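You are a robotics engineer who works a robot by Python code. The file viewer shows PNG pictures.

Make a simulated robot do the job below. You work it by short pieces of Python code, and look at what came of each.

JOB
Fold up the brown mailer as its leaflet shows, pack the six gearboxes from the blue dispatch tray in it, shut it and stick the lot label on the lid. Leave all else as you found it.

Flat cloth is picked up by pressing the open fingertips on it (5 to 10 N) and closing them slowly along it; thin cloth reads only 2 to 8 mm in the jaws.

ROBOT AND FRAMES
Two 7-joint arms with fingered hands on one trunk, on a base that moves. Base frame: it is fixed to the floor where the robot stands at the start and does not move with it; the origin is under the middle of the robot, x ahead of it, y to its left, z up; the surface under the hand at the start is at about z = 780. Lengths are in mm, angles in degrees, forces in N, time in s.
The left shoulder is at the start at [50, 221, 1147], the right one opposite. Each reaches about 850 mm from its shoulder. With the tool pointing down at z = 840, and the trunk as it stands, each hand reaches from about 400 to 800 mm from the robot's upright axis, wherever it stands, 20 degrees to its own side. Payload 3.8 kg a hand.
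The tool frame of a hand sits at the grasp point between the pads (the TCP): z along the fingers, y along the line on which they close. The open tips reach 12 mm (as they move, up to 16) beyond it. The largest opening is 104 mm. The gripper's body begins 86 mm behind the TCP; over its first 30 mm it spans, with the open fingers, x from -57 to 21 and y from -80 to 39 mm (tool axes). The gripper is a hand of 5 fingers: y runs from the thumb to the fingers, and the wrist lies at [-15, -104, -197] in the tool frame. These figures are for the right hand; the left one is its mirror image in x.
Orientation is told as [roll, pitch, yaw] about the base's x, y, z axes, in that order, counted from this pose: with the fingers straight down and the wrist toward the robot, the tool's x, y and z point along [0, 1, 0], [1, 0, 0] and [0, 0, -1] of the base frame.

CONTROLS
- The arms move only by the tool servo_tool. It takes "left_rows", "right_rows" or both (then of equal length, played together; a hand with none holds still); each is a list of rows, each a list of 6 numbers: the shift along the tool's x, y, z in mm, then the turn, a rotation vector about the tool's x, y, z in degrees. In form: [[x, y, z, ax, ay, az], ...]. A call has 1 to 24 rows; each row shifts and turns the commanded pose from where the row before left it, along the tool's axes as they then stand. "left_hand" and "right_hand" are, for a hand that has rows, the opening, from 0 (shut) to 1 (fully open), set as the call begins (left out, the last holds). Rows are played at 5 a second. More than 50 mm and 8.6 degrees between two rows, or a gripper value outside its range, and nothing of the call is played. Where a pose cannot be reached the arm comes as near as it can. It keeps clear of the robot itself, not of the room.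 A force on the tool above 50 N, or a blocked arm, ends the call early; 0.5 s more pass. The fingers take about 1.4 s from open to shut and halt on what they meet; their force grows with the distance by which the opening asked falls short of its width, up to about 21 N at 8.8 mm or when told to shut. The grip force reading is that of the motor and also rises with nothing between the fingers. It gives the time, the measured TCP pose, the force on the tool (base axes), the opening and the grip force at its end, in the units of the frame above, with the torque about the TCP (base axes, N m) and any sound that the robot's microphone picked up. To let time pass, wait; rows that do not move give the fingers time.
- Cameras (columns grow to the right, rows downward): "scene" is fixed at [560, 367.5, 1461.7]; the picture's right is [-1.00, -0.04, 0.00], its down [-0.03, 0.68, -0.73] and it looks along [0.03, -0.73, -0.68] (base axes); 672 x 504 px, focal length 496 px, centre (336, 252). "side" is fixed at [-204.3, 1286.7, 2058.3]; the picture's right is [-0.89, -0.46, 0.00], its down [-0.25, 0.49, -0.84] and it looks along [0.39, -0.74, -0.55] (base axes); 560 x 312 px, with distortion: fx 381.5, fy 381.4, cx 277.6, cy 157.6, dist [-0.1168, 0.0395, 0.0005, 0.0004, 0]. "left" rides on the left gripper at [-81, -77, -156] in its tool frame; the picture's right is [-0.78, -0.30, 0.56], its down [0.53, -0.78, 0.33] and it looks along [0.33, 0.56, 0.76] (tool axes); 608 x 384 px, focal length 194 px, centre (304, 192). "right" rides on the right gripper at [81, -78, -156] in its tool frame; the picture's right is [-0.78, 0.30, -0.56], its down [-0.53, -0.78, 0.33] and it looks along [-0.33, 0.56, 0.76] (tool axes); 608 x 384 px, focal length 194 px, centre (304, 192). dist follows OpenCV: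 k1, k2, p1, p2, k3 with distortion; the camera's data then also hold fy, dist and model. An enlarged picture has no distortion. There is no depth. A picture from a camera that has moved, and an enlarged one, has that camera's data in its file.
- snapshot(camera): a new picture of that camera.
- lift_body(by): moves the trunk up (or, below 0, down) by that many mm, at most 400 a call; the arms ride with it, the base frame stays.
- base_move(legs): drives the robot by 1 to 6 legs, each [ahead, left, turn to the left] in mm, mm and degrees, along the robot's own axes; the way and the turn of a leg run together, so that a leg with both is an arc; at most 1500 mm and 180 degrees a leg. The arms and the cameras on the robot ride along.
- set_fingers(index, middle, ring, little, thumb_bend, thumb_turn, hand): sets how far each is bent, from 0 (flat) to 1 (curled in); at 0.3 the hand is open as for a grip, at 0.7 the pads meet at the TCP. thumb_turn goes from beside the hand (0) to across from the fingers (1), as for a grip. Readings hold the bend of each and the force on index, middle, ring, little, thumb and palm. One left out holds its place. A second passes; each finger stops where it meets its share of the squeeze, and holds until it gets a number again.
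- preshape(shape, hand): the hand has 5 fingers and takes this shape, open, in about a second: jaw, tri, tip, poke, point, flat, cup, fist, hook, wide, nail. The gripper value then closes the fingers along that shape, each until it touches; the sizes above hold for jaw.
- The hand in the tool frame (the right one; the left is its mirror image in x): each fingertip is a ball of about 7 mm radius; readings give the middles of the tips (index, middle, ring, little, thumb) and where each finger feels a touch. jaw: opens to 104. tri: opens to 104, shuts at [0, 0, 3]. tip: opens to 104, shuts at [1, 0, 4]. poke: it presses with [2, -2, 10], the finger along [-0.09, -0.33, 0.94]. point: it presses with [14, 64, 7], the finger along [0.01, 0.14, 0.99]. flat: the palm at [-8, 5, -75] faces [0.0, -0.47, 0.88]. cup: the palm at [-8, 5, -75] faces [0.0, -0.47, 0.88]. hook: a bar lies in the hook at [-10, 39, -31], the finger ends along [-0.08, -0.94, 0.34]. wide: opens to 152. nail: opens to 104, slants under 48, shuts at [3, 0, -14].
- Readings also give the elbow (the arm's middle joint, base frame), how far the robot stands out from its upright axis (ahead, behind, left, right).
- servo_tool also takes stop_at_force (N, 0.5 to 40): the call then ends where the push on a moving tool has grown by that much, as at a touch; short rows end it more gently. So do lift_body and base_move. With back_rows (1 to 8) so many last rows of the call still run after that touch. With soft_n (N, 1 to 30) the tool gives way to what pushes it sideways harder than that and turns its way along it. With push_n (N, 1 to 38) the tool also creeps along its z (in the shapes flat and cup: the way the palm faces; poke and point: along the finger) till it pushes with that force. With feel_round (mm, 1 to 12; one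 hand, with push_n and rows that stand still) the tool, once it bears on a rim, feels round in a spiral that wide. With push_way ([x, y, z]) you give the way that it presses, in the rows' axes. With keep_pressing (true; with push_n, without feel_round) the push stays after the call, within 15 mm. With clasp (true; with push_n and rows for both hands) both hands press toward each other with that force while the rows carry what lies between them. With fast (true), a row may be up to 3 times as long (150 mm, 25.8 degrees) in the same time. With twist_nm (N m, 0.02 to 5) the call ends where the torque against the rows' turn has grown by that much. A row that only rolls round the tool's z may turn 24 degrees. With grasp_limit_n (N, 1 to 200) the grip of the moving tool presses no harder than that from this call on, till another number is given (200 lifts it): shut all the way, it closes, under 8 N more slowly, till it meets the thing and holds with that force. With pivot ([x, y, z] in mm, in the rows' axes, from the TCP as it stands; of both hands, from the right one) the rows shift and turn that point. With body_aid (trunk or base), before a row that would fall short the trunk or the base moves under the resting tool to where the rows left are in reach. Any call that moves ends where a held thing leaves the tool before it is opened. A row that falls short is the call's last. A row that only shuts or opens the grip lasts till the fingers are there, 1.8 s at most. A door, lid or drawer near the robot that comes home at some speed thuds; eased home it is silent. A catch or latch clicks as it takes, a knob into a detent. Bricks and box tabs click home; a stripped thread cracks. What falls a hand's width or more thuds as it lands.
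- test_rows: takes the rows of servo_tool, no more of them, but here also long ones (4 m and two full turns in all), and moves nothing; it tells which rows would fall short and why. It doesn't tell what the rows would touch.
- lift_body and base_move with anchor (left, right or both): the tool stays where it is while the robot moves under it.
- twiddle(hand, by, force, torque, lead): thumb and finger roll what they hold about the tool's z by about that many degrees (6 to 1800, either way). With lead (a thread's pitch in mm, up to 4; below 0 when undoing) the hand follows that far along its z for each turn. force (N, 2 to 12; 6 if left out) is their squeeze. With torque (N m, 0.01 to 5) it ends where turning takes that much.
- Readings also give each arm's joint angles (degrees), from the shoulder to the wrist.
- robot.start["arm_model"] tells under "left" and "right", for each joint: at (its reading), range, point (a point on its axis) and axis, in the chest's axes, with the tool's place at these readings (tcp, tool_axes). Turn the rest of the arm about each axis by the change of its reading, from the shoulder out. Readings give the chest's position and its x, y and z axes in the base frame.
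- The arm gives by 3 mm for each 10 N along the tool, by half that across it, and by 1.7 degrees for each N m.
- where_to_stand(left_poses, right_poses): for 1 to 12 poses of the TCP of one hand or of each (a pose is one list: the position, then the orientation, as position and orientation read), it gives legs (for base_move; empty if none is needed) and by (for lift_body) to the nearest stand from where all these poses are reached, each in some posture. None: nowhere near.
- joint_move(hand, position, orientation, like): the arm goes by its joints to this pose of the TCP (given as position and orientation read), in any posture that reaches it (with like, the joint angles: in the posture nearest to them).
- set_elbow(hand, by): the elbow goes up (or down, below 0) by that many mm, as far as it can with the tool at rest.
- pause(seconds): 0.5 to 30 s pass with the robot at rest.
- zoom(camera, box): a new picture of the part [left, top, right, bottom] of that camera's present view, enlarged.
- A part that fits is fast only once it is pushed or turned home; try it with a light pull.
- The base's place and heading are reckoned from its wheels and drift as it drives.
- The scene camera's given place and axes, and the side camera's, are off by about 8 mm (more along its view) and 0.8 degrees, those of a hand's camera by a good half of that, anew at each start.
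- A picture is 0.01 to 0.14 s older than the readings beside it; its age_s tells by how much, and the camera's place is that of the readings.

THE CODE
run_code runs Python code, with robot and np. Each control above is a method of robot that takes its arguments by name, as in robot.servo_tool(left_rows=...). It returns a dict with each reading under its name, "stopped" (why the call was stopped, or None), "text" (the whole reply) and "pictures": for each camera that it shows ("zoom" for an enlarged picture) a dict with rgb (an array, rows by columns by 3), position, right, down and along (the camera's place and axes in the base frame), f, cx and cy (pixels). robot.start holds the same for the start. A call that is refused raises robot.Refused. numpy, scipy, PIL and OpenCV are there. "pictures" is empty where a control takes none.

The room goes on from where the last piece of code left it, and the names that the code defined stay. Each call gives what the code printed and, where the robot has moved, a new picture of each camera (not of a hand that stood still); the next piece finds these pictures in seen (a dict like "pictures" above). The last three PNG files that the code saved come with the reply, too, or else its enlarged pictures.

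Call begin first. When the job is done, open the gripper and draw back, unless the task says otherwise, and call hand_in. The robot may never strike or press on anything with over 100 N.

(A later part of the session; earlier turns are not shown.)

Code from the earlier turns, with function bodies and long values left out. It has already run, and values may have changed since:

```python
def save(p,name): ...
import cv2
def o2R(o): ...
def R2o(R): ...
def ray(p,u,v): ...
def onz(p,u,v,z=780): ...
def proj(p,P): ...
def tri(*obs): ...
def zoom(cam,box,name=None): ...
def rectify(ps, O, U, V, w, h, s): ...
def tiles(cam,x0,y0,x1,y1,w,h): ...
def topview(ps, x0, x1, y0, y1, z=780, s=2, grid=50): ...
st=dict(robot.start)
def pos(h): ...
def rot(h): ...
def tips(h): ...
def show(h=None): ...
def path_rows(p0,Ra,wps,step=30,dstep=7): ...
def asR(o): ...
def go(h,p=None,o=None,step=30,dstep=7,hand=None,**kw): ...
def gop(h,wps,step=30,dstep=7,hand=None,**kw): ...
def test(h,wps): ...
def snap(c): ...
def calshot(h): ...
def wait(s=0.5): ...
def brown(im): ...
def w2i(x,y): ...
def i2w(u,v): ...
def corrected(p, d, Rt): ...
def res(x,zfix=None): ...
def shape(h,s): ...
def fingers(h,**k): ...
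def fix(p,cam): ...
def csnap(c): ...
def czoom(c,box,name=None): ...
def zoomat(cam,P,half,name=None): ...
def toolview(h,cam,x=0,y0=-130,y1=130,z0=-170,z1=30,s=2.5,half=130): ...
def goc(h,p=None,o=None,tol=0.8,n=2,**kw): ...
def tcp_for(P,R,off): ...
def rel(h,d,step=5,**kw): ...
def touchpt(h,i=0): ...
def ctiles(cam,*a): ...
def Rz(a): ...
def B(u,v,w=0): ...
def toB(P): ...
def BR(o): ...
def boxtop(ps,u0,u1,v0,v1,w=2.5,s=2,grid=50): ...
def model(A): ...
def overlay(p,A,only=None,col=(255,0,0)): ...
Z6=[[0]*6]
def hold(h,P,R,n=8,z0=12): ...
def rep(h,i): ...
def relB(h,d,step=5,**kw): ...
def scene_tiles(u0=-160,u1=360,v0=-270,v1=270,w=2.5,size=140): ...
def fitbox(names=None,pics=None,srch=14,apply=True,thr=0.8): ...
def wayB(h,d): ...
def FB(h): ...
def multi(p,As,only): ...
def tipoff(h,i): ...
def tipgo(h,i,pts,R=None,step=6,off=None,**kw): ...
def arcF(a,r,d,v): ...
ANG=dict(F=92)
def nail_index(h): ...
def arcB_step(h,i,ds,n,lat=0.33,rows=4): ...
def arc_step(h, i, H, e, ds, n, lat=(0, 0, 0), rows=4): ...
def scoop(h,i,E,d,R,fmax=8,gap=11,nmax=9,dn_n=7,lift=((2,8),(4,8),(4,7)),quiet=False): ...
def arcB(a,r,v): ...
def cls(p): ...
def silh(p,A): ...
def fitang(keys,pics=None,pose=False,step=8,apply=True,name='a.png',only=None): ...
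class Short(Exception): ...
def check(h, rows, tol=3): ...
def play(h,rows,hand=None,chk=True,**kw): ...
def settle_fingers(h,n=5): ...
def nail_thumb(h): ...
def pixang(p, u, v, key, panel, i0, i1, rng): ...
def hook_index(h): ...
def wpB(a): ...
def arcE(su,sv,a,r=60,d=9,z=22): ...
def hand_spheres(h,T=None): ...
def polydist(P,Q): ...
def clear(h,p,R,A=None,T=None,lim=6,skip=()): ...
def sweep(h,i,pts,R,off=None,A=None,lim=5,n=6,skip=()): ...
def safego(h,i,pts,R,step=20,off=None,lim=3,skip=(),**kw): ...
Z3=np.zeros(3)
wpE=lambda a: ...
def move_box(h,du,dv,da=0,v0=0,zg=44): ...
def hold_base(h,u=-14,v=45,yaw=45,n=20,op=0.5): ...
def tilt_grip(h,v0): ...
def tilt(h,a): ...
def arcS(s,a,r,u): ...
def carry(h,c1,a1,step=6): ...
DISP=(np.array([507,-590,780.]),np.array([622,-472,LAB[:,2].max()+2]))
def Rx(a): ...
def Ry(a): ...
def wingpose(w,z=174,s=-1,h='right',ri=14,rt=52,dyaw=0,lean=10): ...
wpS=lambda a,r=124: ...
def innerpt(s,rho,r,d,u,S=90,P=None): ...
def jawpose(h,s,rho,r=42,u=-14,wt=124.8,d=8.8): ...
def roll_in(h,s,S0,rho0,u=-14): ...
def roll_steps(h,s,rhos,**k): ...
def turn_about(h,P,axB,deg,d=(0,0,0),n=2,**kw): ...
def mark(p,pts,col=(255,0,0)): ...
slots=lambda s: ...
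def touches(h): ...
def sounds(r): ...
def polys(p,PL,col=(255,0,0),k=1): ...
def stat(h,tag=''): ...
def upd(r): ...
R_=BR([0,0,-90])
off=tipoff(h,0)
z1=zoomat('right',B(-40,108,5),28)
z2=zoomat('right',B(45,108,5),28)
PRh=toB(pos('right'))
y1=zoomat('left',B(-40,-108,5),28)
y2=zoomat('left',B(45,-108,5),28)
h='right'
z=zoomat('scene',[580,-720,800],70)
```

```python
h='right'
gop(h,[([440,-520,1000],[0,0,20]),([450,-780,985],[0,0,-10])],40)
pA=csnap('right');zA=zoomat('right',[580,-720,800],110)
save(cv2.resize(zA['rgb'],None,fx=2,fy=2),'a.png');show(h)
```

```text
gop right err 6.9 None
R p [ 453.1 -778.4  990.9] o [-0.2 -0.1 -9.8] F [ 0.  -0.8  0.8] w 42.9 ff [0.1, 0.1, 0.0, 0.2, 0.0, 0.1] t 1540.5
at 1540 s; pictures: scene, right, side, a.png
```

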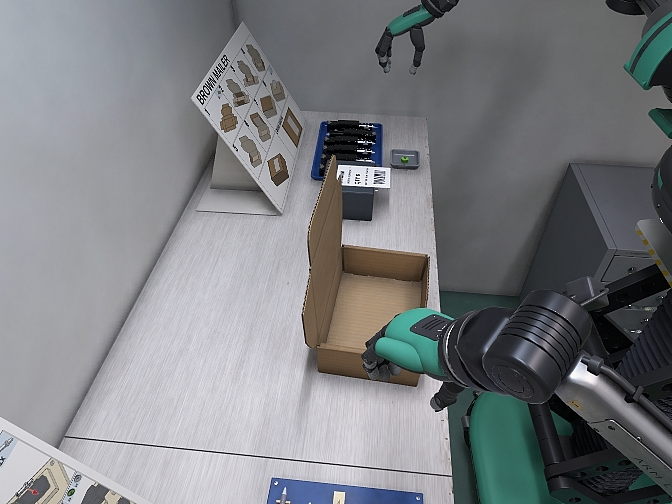

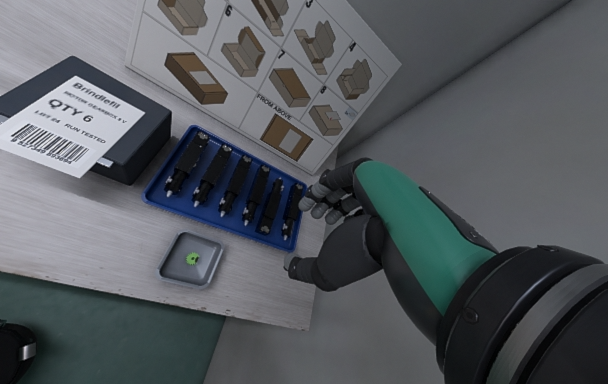

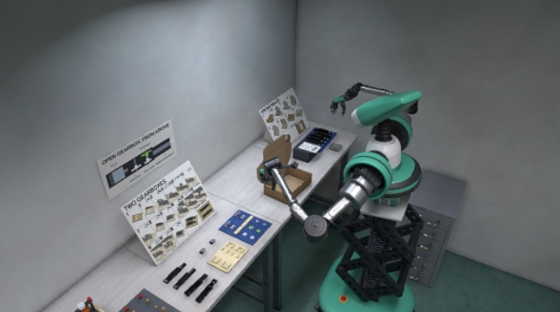

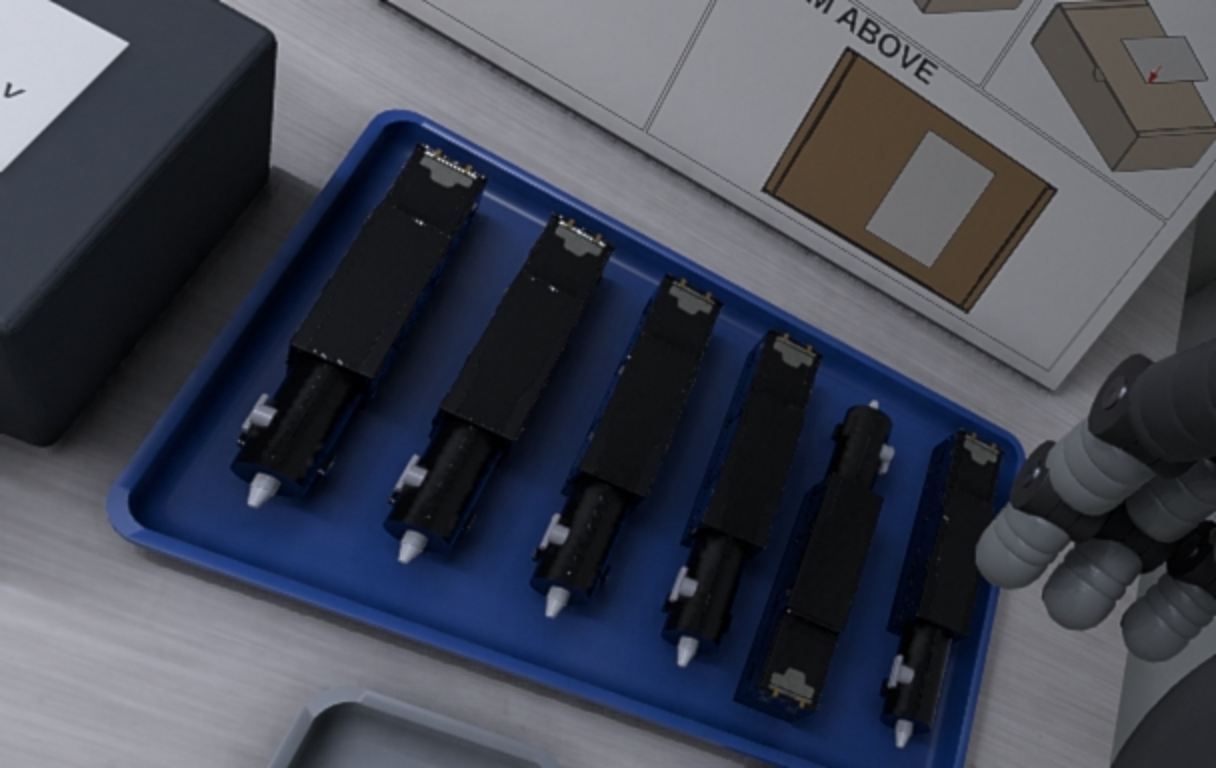

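```python
h='right'
gop(h,[([500,-690,975],[0,0,25])],40);wait(0.5)
zB=zoomat('right',[580,-720,800],120)
save(cv2.resize(zB['rgb'],None,fx=2,fy=2),'a.png');show(h)
zS=zoomat('scene',[580,-720,800],56)
save(cv2.resize(zS['rgb'],None,fx=2,fy=2),'b.png')
save(np.hstack([topview([z],480,690,-900,-570,808,2.0) for z in(zA,zB)]),'c.png')
```

```text
R p [ 498.6 -690.1  972. ] o [ 0.   0.2 25. ] F [ 0.2  0.5 -0.2] w 42.9 ff [0.0, 0.0, 0.1, 0.0, 0.1, 0.1] t 1542.5
at 1542 s; pictures: scene, right, side, a.png, b.png, c.png
```

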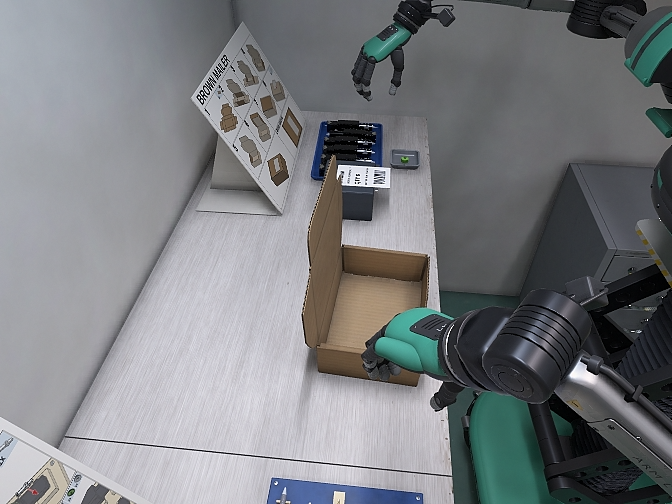

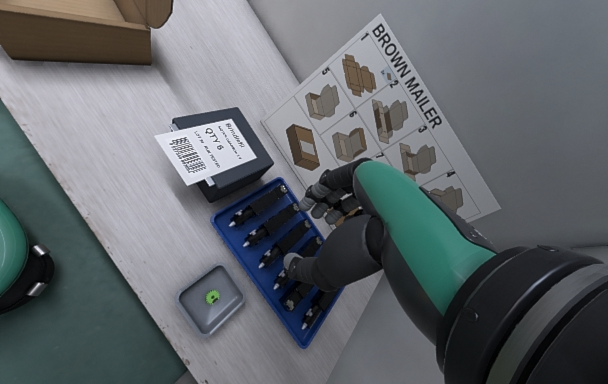

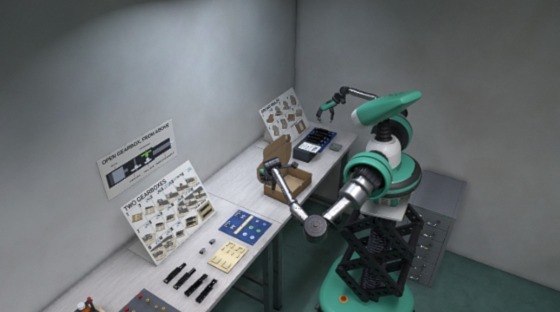

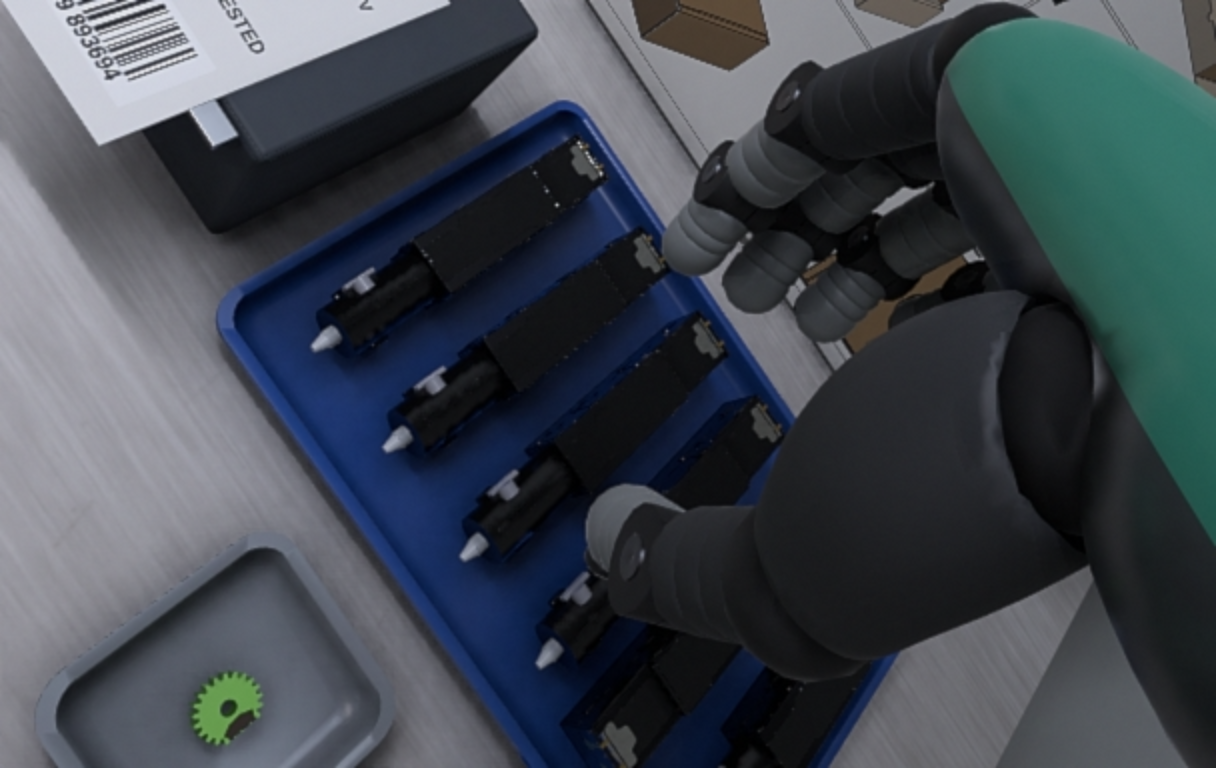

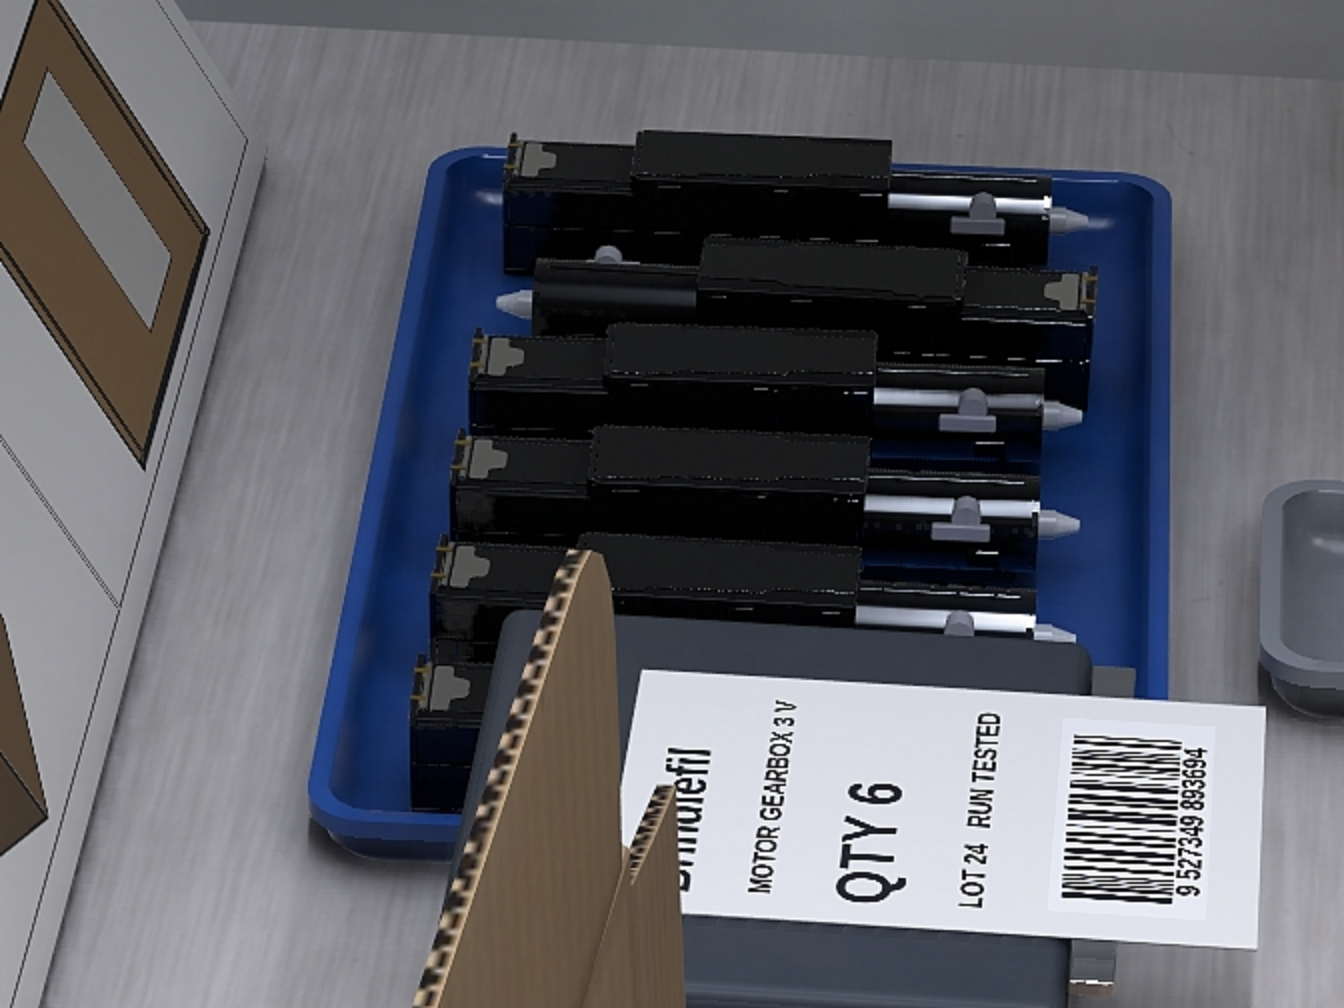

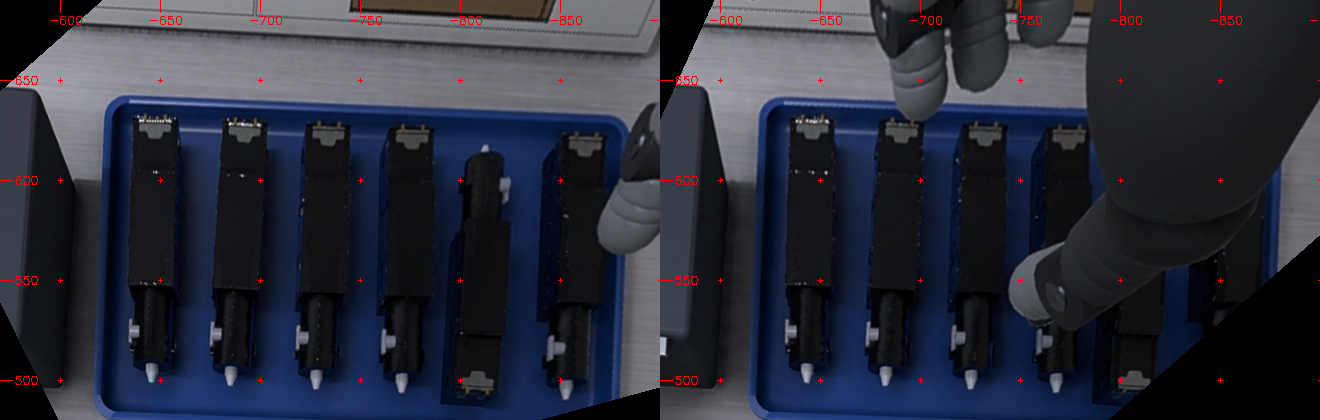

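```python
h='right'
gop(h,[([400,-640,1020],[0,0,25]),([300,-640,1020],[0,0,75])],40);wait(0.5)
pr=csnap('right');pl=csnap('left');ps=csnap('scene');pd=csnap('side')
a=np.hstack([topview([p],-500,800,-1100,400,0,0.5,100) for p in(pr,pl)])
b=np.hstack([topview([p],-500,800,-1100,400,0,0.5,100) for p in(ps,pd)])
save(np.vstack([a,b]),'a.png');save(cv2.resize(pr['rgb'],None,fx=2,fy=2),'b.png');show(h)
save(czoom('side',[300,150,520,312]),'c.png')
```

```text
R p [ 299.7 -641.4 1020.5] o [-0.1 -0.2 75. ] F [-1.2  0.4  0.2] w 42.9 ff [0.0, 0.0, 0.1, 0.1, 0.0, 0.0] t 1545.7
at 1546 s; pictures: scene, right, side, a.png, b.png, c.png
```

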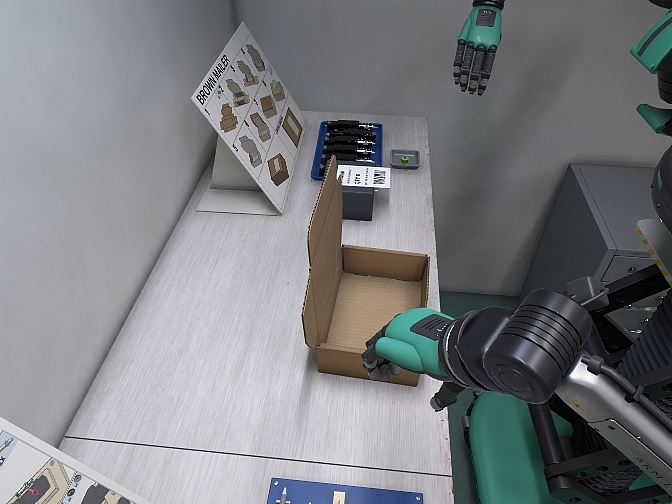

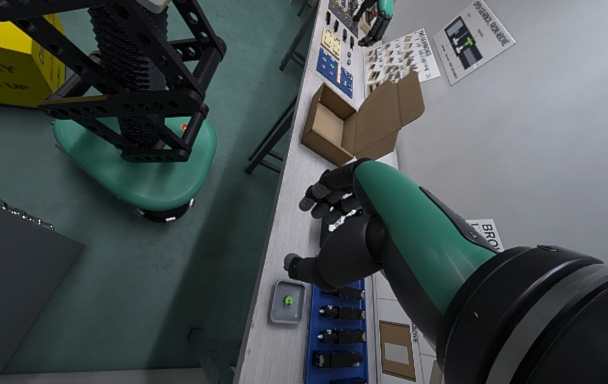

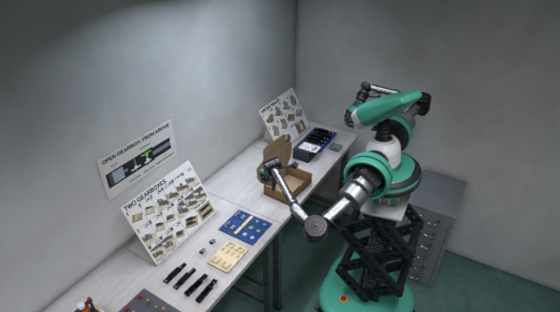

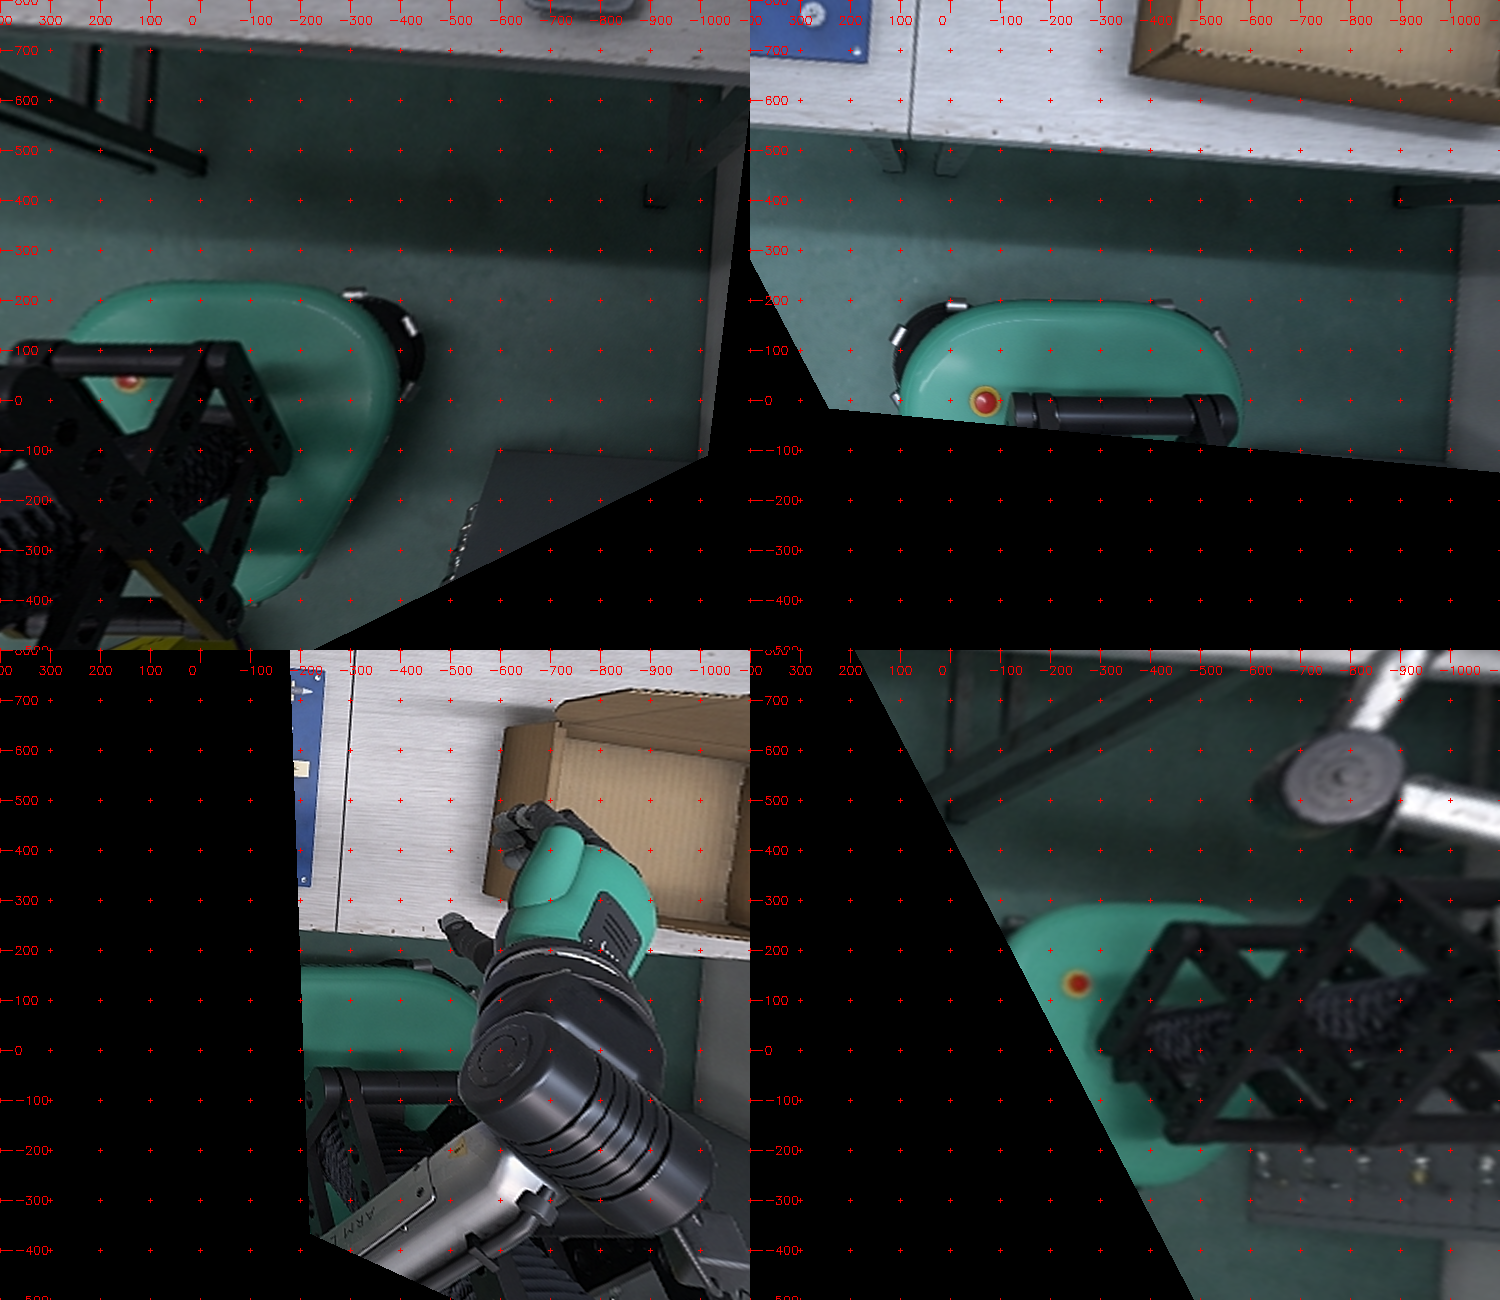

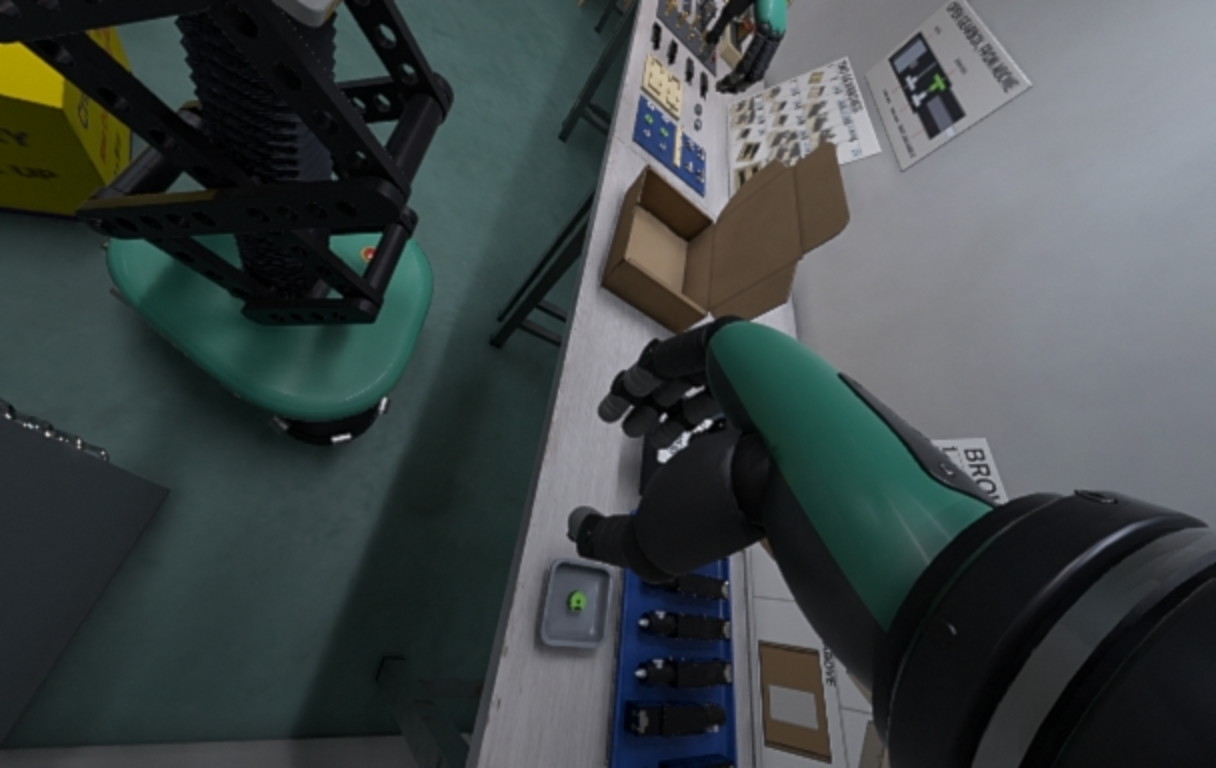

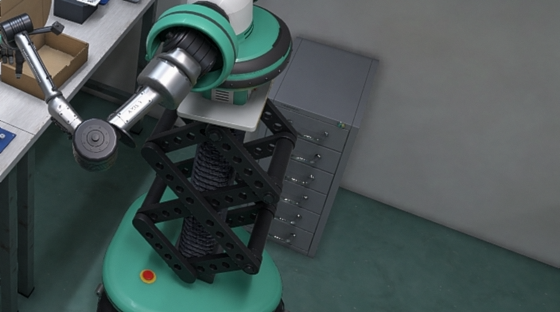

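```python
gop('right',[([350,-470,1010],[0,0,45])],40)
gop('left',[([300,200,1010],[0,0,-25])],40)
print(st['left_elbow'],st['right_elbow'],st['stands out'])
r=upd(robot.base_move(legs=[[110,0,0],[0,-180,0]]));print(r['stopped'],st['robot x, y, heading'],st['chest position']);show()
print(st['left_elbow'],st['right_elbow'],st['stands out'])
save(overlay(zoomat('scene',B(0,0,60),170),ANG),'a.png');save(np.vstack([overlay(csnap('right'),ANG),overlay(csnap('left'),ANG)]),'b.png')
```

```text
[-30.1, 256.3, 980.7] [-14.1, -683.3, 1227.1] [423.0, 326.0, 503.0, 575.0]
None [103.8, -363.6, 0.0] [115.1, -362.8, 1163.8]
L p [ 407.6   22.5 1008.2] o [  0.1   0.  -24.6] F [-0.8  0.7  0.8] w 42.3 ff [0.0, 0.1, 0.1, 0.0, 0.1, 0.0] t 1552.7 
R p [ 460.9 -644.  1009.1] o [ 0.2  0.  45.5] F [ 0.  -0.9  0.1] w 42.8 ff [0.1, 0.0, 0.2, 0.0, 0.0, 0.0] t 1552.7 
[80.0, 74.6, 978.5] [98.5, -865.6, 1227.1] [423.0, 367.0, 504.0, 574.0]
at 1553 s; pictures: scene, right, left, side, a.png, b.png
```

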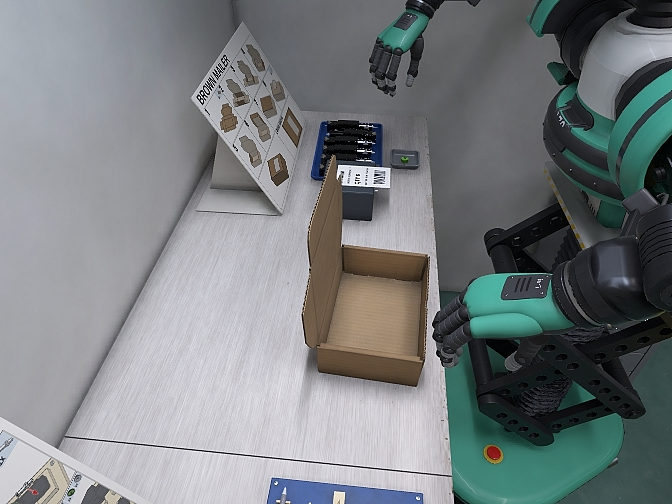

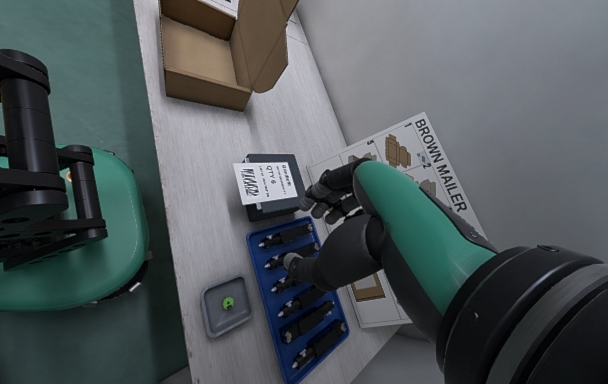

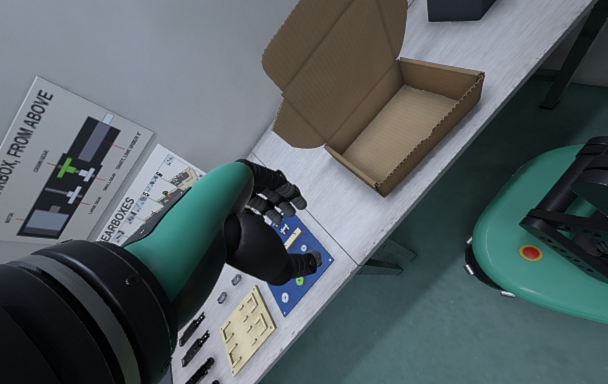

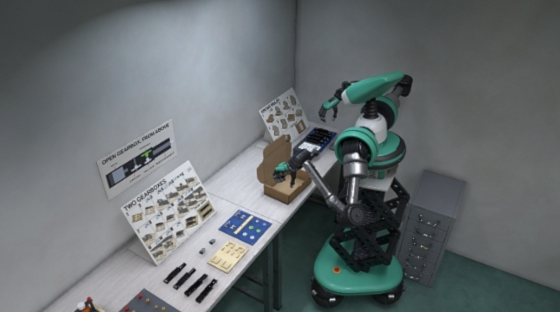

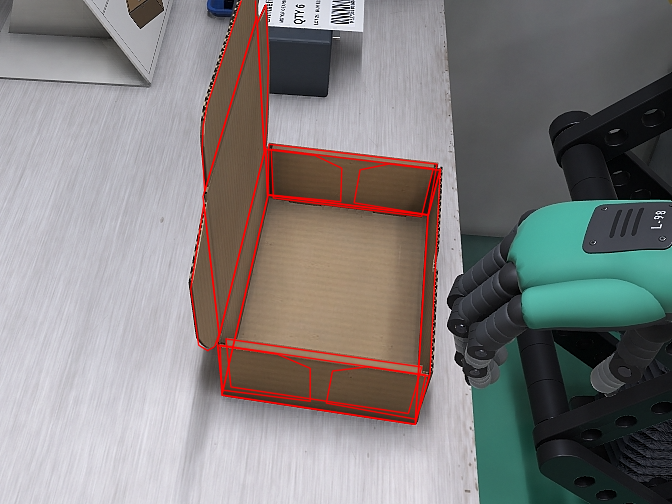

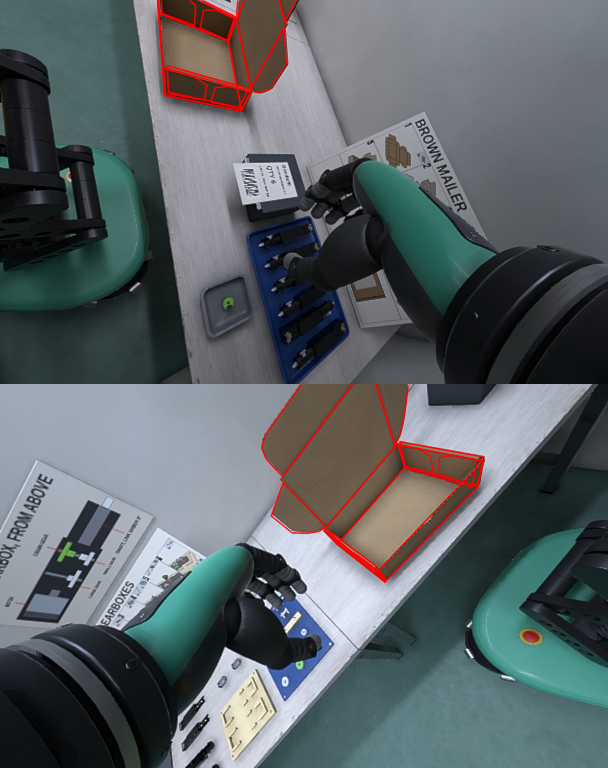

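```python
h='right'
gop(h,[([620,-640,960],[0,0,80])],40);wait(0.6)
def tiles(cam,Ps,half): return [zoomat(cam,P,half) for P in Ps]
TA=tiles('right',[[570,-665,805],[570,-750,805],[570,-835,805]],75);pA=csnap('right');print(pA['position'],st['right_elbow'])
gop(h,[([540,-720,960],[0,0,40]),([490,-800,930],[0,0,-10])],40);wait(0.6)
TB=tiles('right',[[570,-665,805],[570,-750,805],[570,-835,805]],60);pB=csnap('right');print(pB['position'],st['right_elbow'])
gam=lambda im,g=0.55:(255*(im/255.)**g).astype(np.uint8)
save(np.vstack([gam(topview(T+[p],480,650,-900,-580,808,3.5,25)) for T,p in((TA,pA),(TB,pB))]),'a.png')
```

```text
[ 522.9 -697.  1112.3] [303.5, -824.8, 1089.0]
[ 433.3 -704.2 1088.3] [88.6, -847.4, 1270.4]
at 1559 s; pictures: scene, right, side, a.png
```

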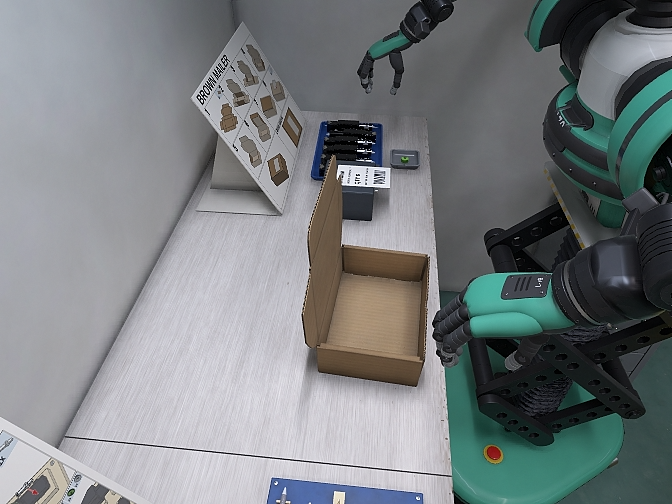

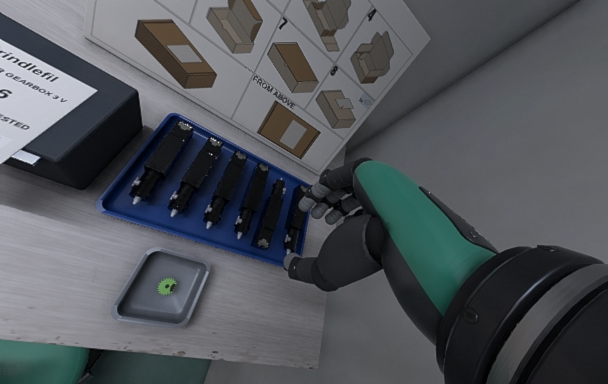

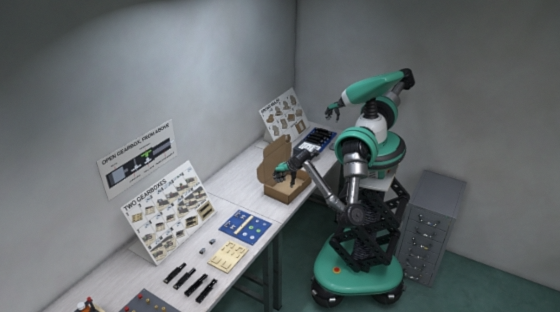

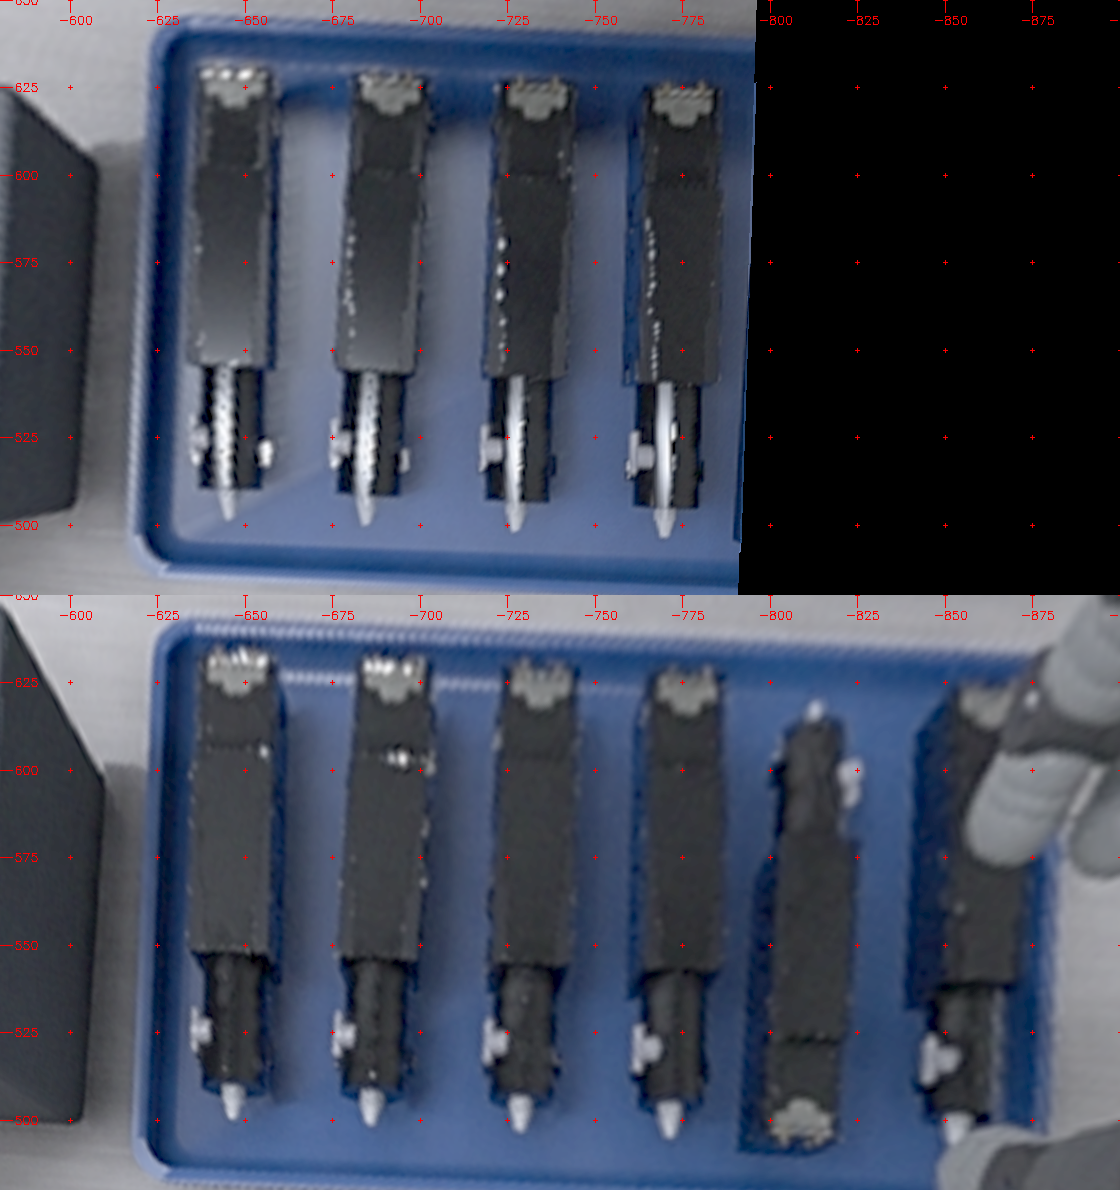

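```python
h='right';print(DISP)
GB=[(574,-646.6,-1.5),(572,-689.2,-3),(571,-731.3,-2.3),(569,-774,-2.5),(556,-811,-3),(565,-858.5,-3)]
play(h,Z6*3,hand=0.29);print(st['right_fingertips'],st['right_width'])
def Rg(a,pitch=0,lean=0): return Rz(a)@Ry(-lean)@o2R([0,pitch,90])
for k,(x,y,a) in enumerate(GB):
    R_=Rg(a,3 if k<5 else 8,2);p=np.array([x-5,y,806.]);print(k,clear(h,p,R_,lim=8),p+R_@[-15,-104,-197],test(h,[(p+[0,0,100],R_),(p,R_)]).split('\n')[0])
N,C,Rad=hand_spheres(h)
for n in('index','index_tip','middle','thumb','thumb_tip'): 
    m=[i for i,q in enumerate(N) if q==n];print(n,[(round(C[i,1]),round(C[i,2]),round(Rad[i],1)) for i in m][::2])
x,y,a=GB[0];R_=Rg(a,3,2)
gop(h,[([540,-720,950],[0,0,40]),([x-5,y,920],R_)],40);goc(h,[x-5,y,835],R_,step=20)
save(gam(cv2.resize(zoomat('right',[x,y,810],60)['rgb'],None,fx=2,fy=2),0.7),'a.png');save(zoomat('scene',[x,y,850],56),'b.png');print(st['right_elbow'])
```

```text
(array([ 507., -590.,  780.]), array([ 622. , -472. ,  857.5]))
[[6.6, 22.0, 4.3], [-10.6, 22.0, 3.7], [-27.7, 23.0, 0.4], [-43.0, 24.6, -11.6], [-0.2, -22.0, 3.0]] 27.9
0  [ 574.5 -740.3 1008.6] every row is in reach
1  [ 570.  -783.  1008.6] every row is in reach
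2  [ 570.2 -825.1 1008.6] every row is in reach
3  [ 567.8 -867.8 1008.6] every row is in reach
4  [ 554.  -904.8 1008.6] every row is in reach
5  [ 563.7 -934.4 1016. ] every row is in reach
index [(31, -88, np.float64(9.5)), (30, -75, np.float64(9.4)), (29, -62, np.float64(9.2)), (27, -50, np.float64(9.1)), (27, -43, np.float64(8.5)), (25, -31, np.float64(8.0)), (24, -18, np.float64(7.5))]
index_tip [(24, -18, np.float64(7.2)), (23, -3, np.float64(7.1))]
middle [(34, -86, np.float64(9.5)), (32, -73, np.float64(9.4)), (31, -61, np.float64(9.2)), (29, -48, np.float64(9.1)), (28, -41, np.float64(8.5)), (26, -29, np.float64(8.0)), (25, -16, np.float64(7.5))]
thumb [(-38, -92, np.float64(16.0)), (-40, -80, np.float64(14.9)), (-43, -68, np.float64(13.7)), (-45, -56, np.float64(12.6)), (-46, -49, np.float64(10.0)), (-45, -37, np.float64(9.7)), (-44, -24, np.float64(9.3)), (-43, -11, np.float64(9.0))]
thumb_tip [(-43, -11, np.float64(8.0)), (-32, -4, np.float64(7.8)), (-22, 3, np.float64(7.7))]
  go right err 7.9 None
  go right err 5.1 None
  go right err 7.8 None
[261.7, -839.4, 1070.5]
at 1567 s; pictures: scene, right, side, a.png, b.png
```

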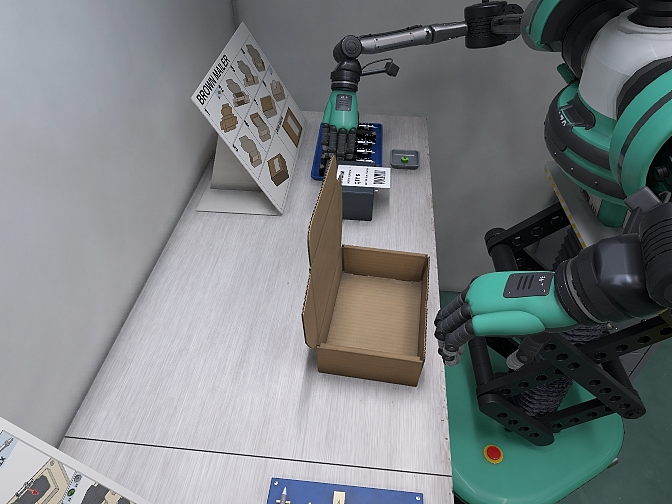

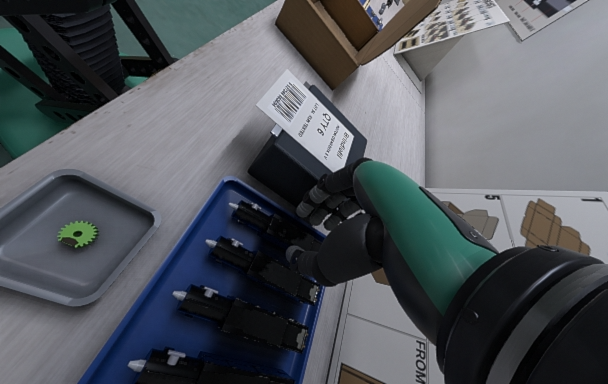

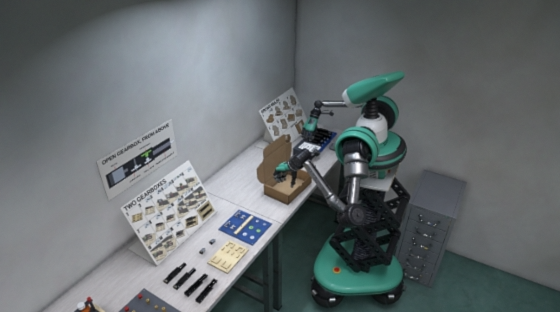

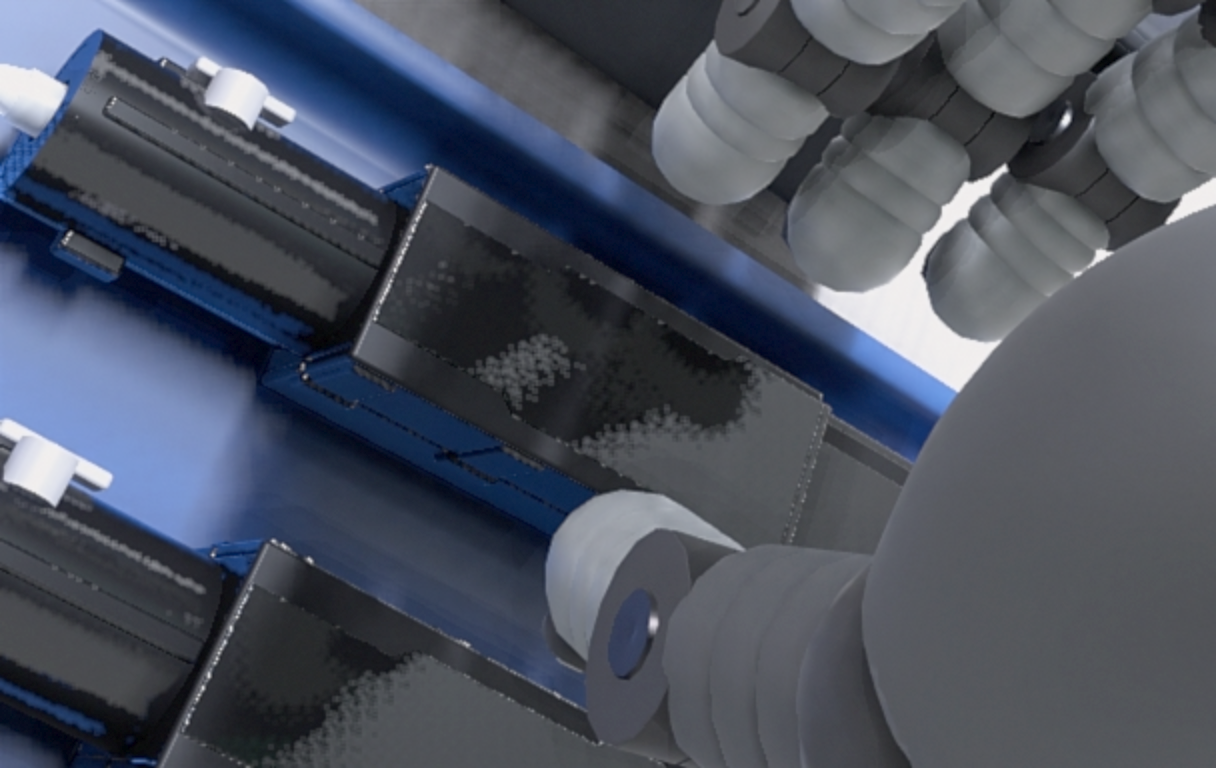

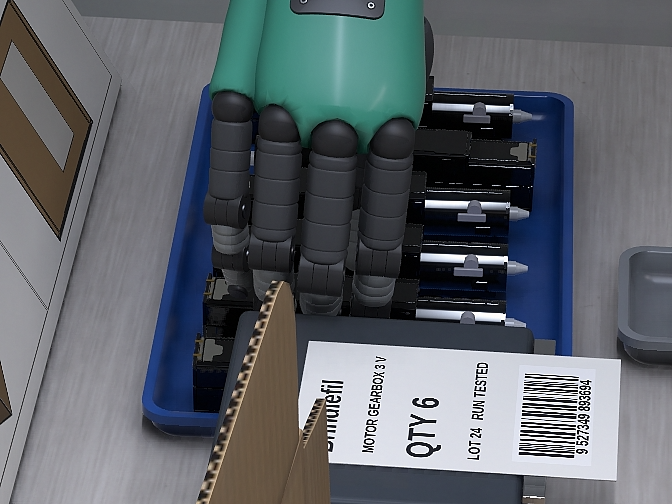

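```python
h='right';show(h);print(st['right_joint angles'],st['chest position']);wait(1);show(h)
print([ (j['range']) for j in st['arm_model']['right']['joints']] if 'joints' in st['arm_model']['right'] else st['arm_model']['right'])
z=zoomat('right',pos(h)+rot(h)@[0,0,-15],75)
im=cv2.resize(gam(z['rgb'],0.7),None,fx=2,fy=2)
# grid of the tool plane x=+6
for yy in range(-60,61,10):
    q=proj(z,np.array([pos(h)+rot(h)@[6,yy,zz] for zz in(-60,20)]))*2;cv2.line(im,tuple(np.int32(q[0])),tuple(np.int32(q[1])),(255,0,0),1);cv2.putText(im,str(yy),tuple(np.int32(q[1])),0,0.5,(255,255,0),1)
for zz in range(-60,21,10):
    q=proj(z,np.array([pos(h)+rot(h)@[6,yy,zz] for yy in(-60,60)]))*2;cv2.line(im,tuple(np.int32(q[0])),tuple(np.int32(q[1])),(0,255,0),1);cv2.putText(im,str(zz),tuple(np.int32(q[1])),0,0.5,(0,255,0),1)
save(im,'a.png')
```

```text
R p [ 570.2 -650.6  841.6] o [-2.2  2.2 88. ] F [  1.3 -17.7  32.5] w 28.8 ff [0.0, 30.3, 0.0, 0.0, 0.0, 0.0] t 1566.8 
[49.1, 66.2, -49.3, 94.1, 104.5, -72.1, -73.0] [112.7, -363.0, 1165.0]
R p [ 570.6 -651.1  841.6] o [-2.3  2.1 87.8] F [  2.7 -17.9  30.8] w 28.4 ff [0.0, 29.8, 0.0, 0.0, 0.0, 0.0] t 1567.8 
{'at': [56.18, 131.59, -39.89, 132.05, 111.28, -47.44, 14.53], 'range': [[-66.0, 170.0], [-23.0, 147.0], [-147.0, 147.0], [2.0, 144.0], [-164.0, 164.0], [-115.0, 115.0], [-172.0, 172.0]], 'point': [[39.7, -151.9, 0.3], [39.7, -221.0, 0.3], [-8.6, -286.5, 32.6], [-96.9, -451.9, 119.1], [10.4, -457.4, 137.5], [229.5, -416.2, 143.7], [268.5, -416.2, 104.9]], 'axis': [[0.0, -1.0, 0.0001], [-0.5564, -0.0001, -0.8309], [-0.5516, -0.7478, 0.3694], [-0.12, 0.5095, 0.8521], [0.9824, 0.1847, 0.0279], [0.177, -0.968, 0.1777], [0.7085, 0.0, -0.7057]], 'slides': [False, False, False, False, False, False, False], 'tcp': [360.7, -401.2, -36.8], 'tool_axes':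 [[0.0, 1.0, 0.0], [0.99, 0.0, 0.1411], [0.1411, 0.0, -0.99]]}
at 1568 s; pictures: scene, side, a.png
```

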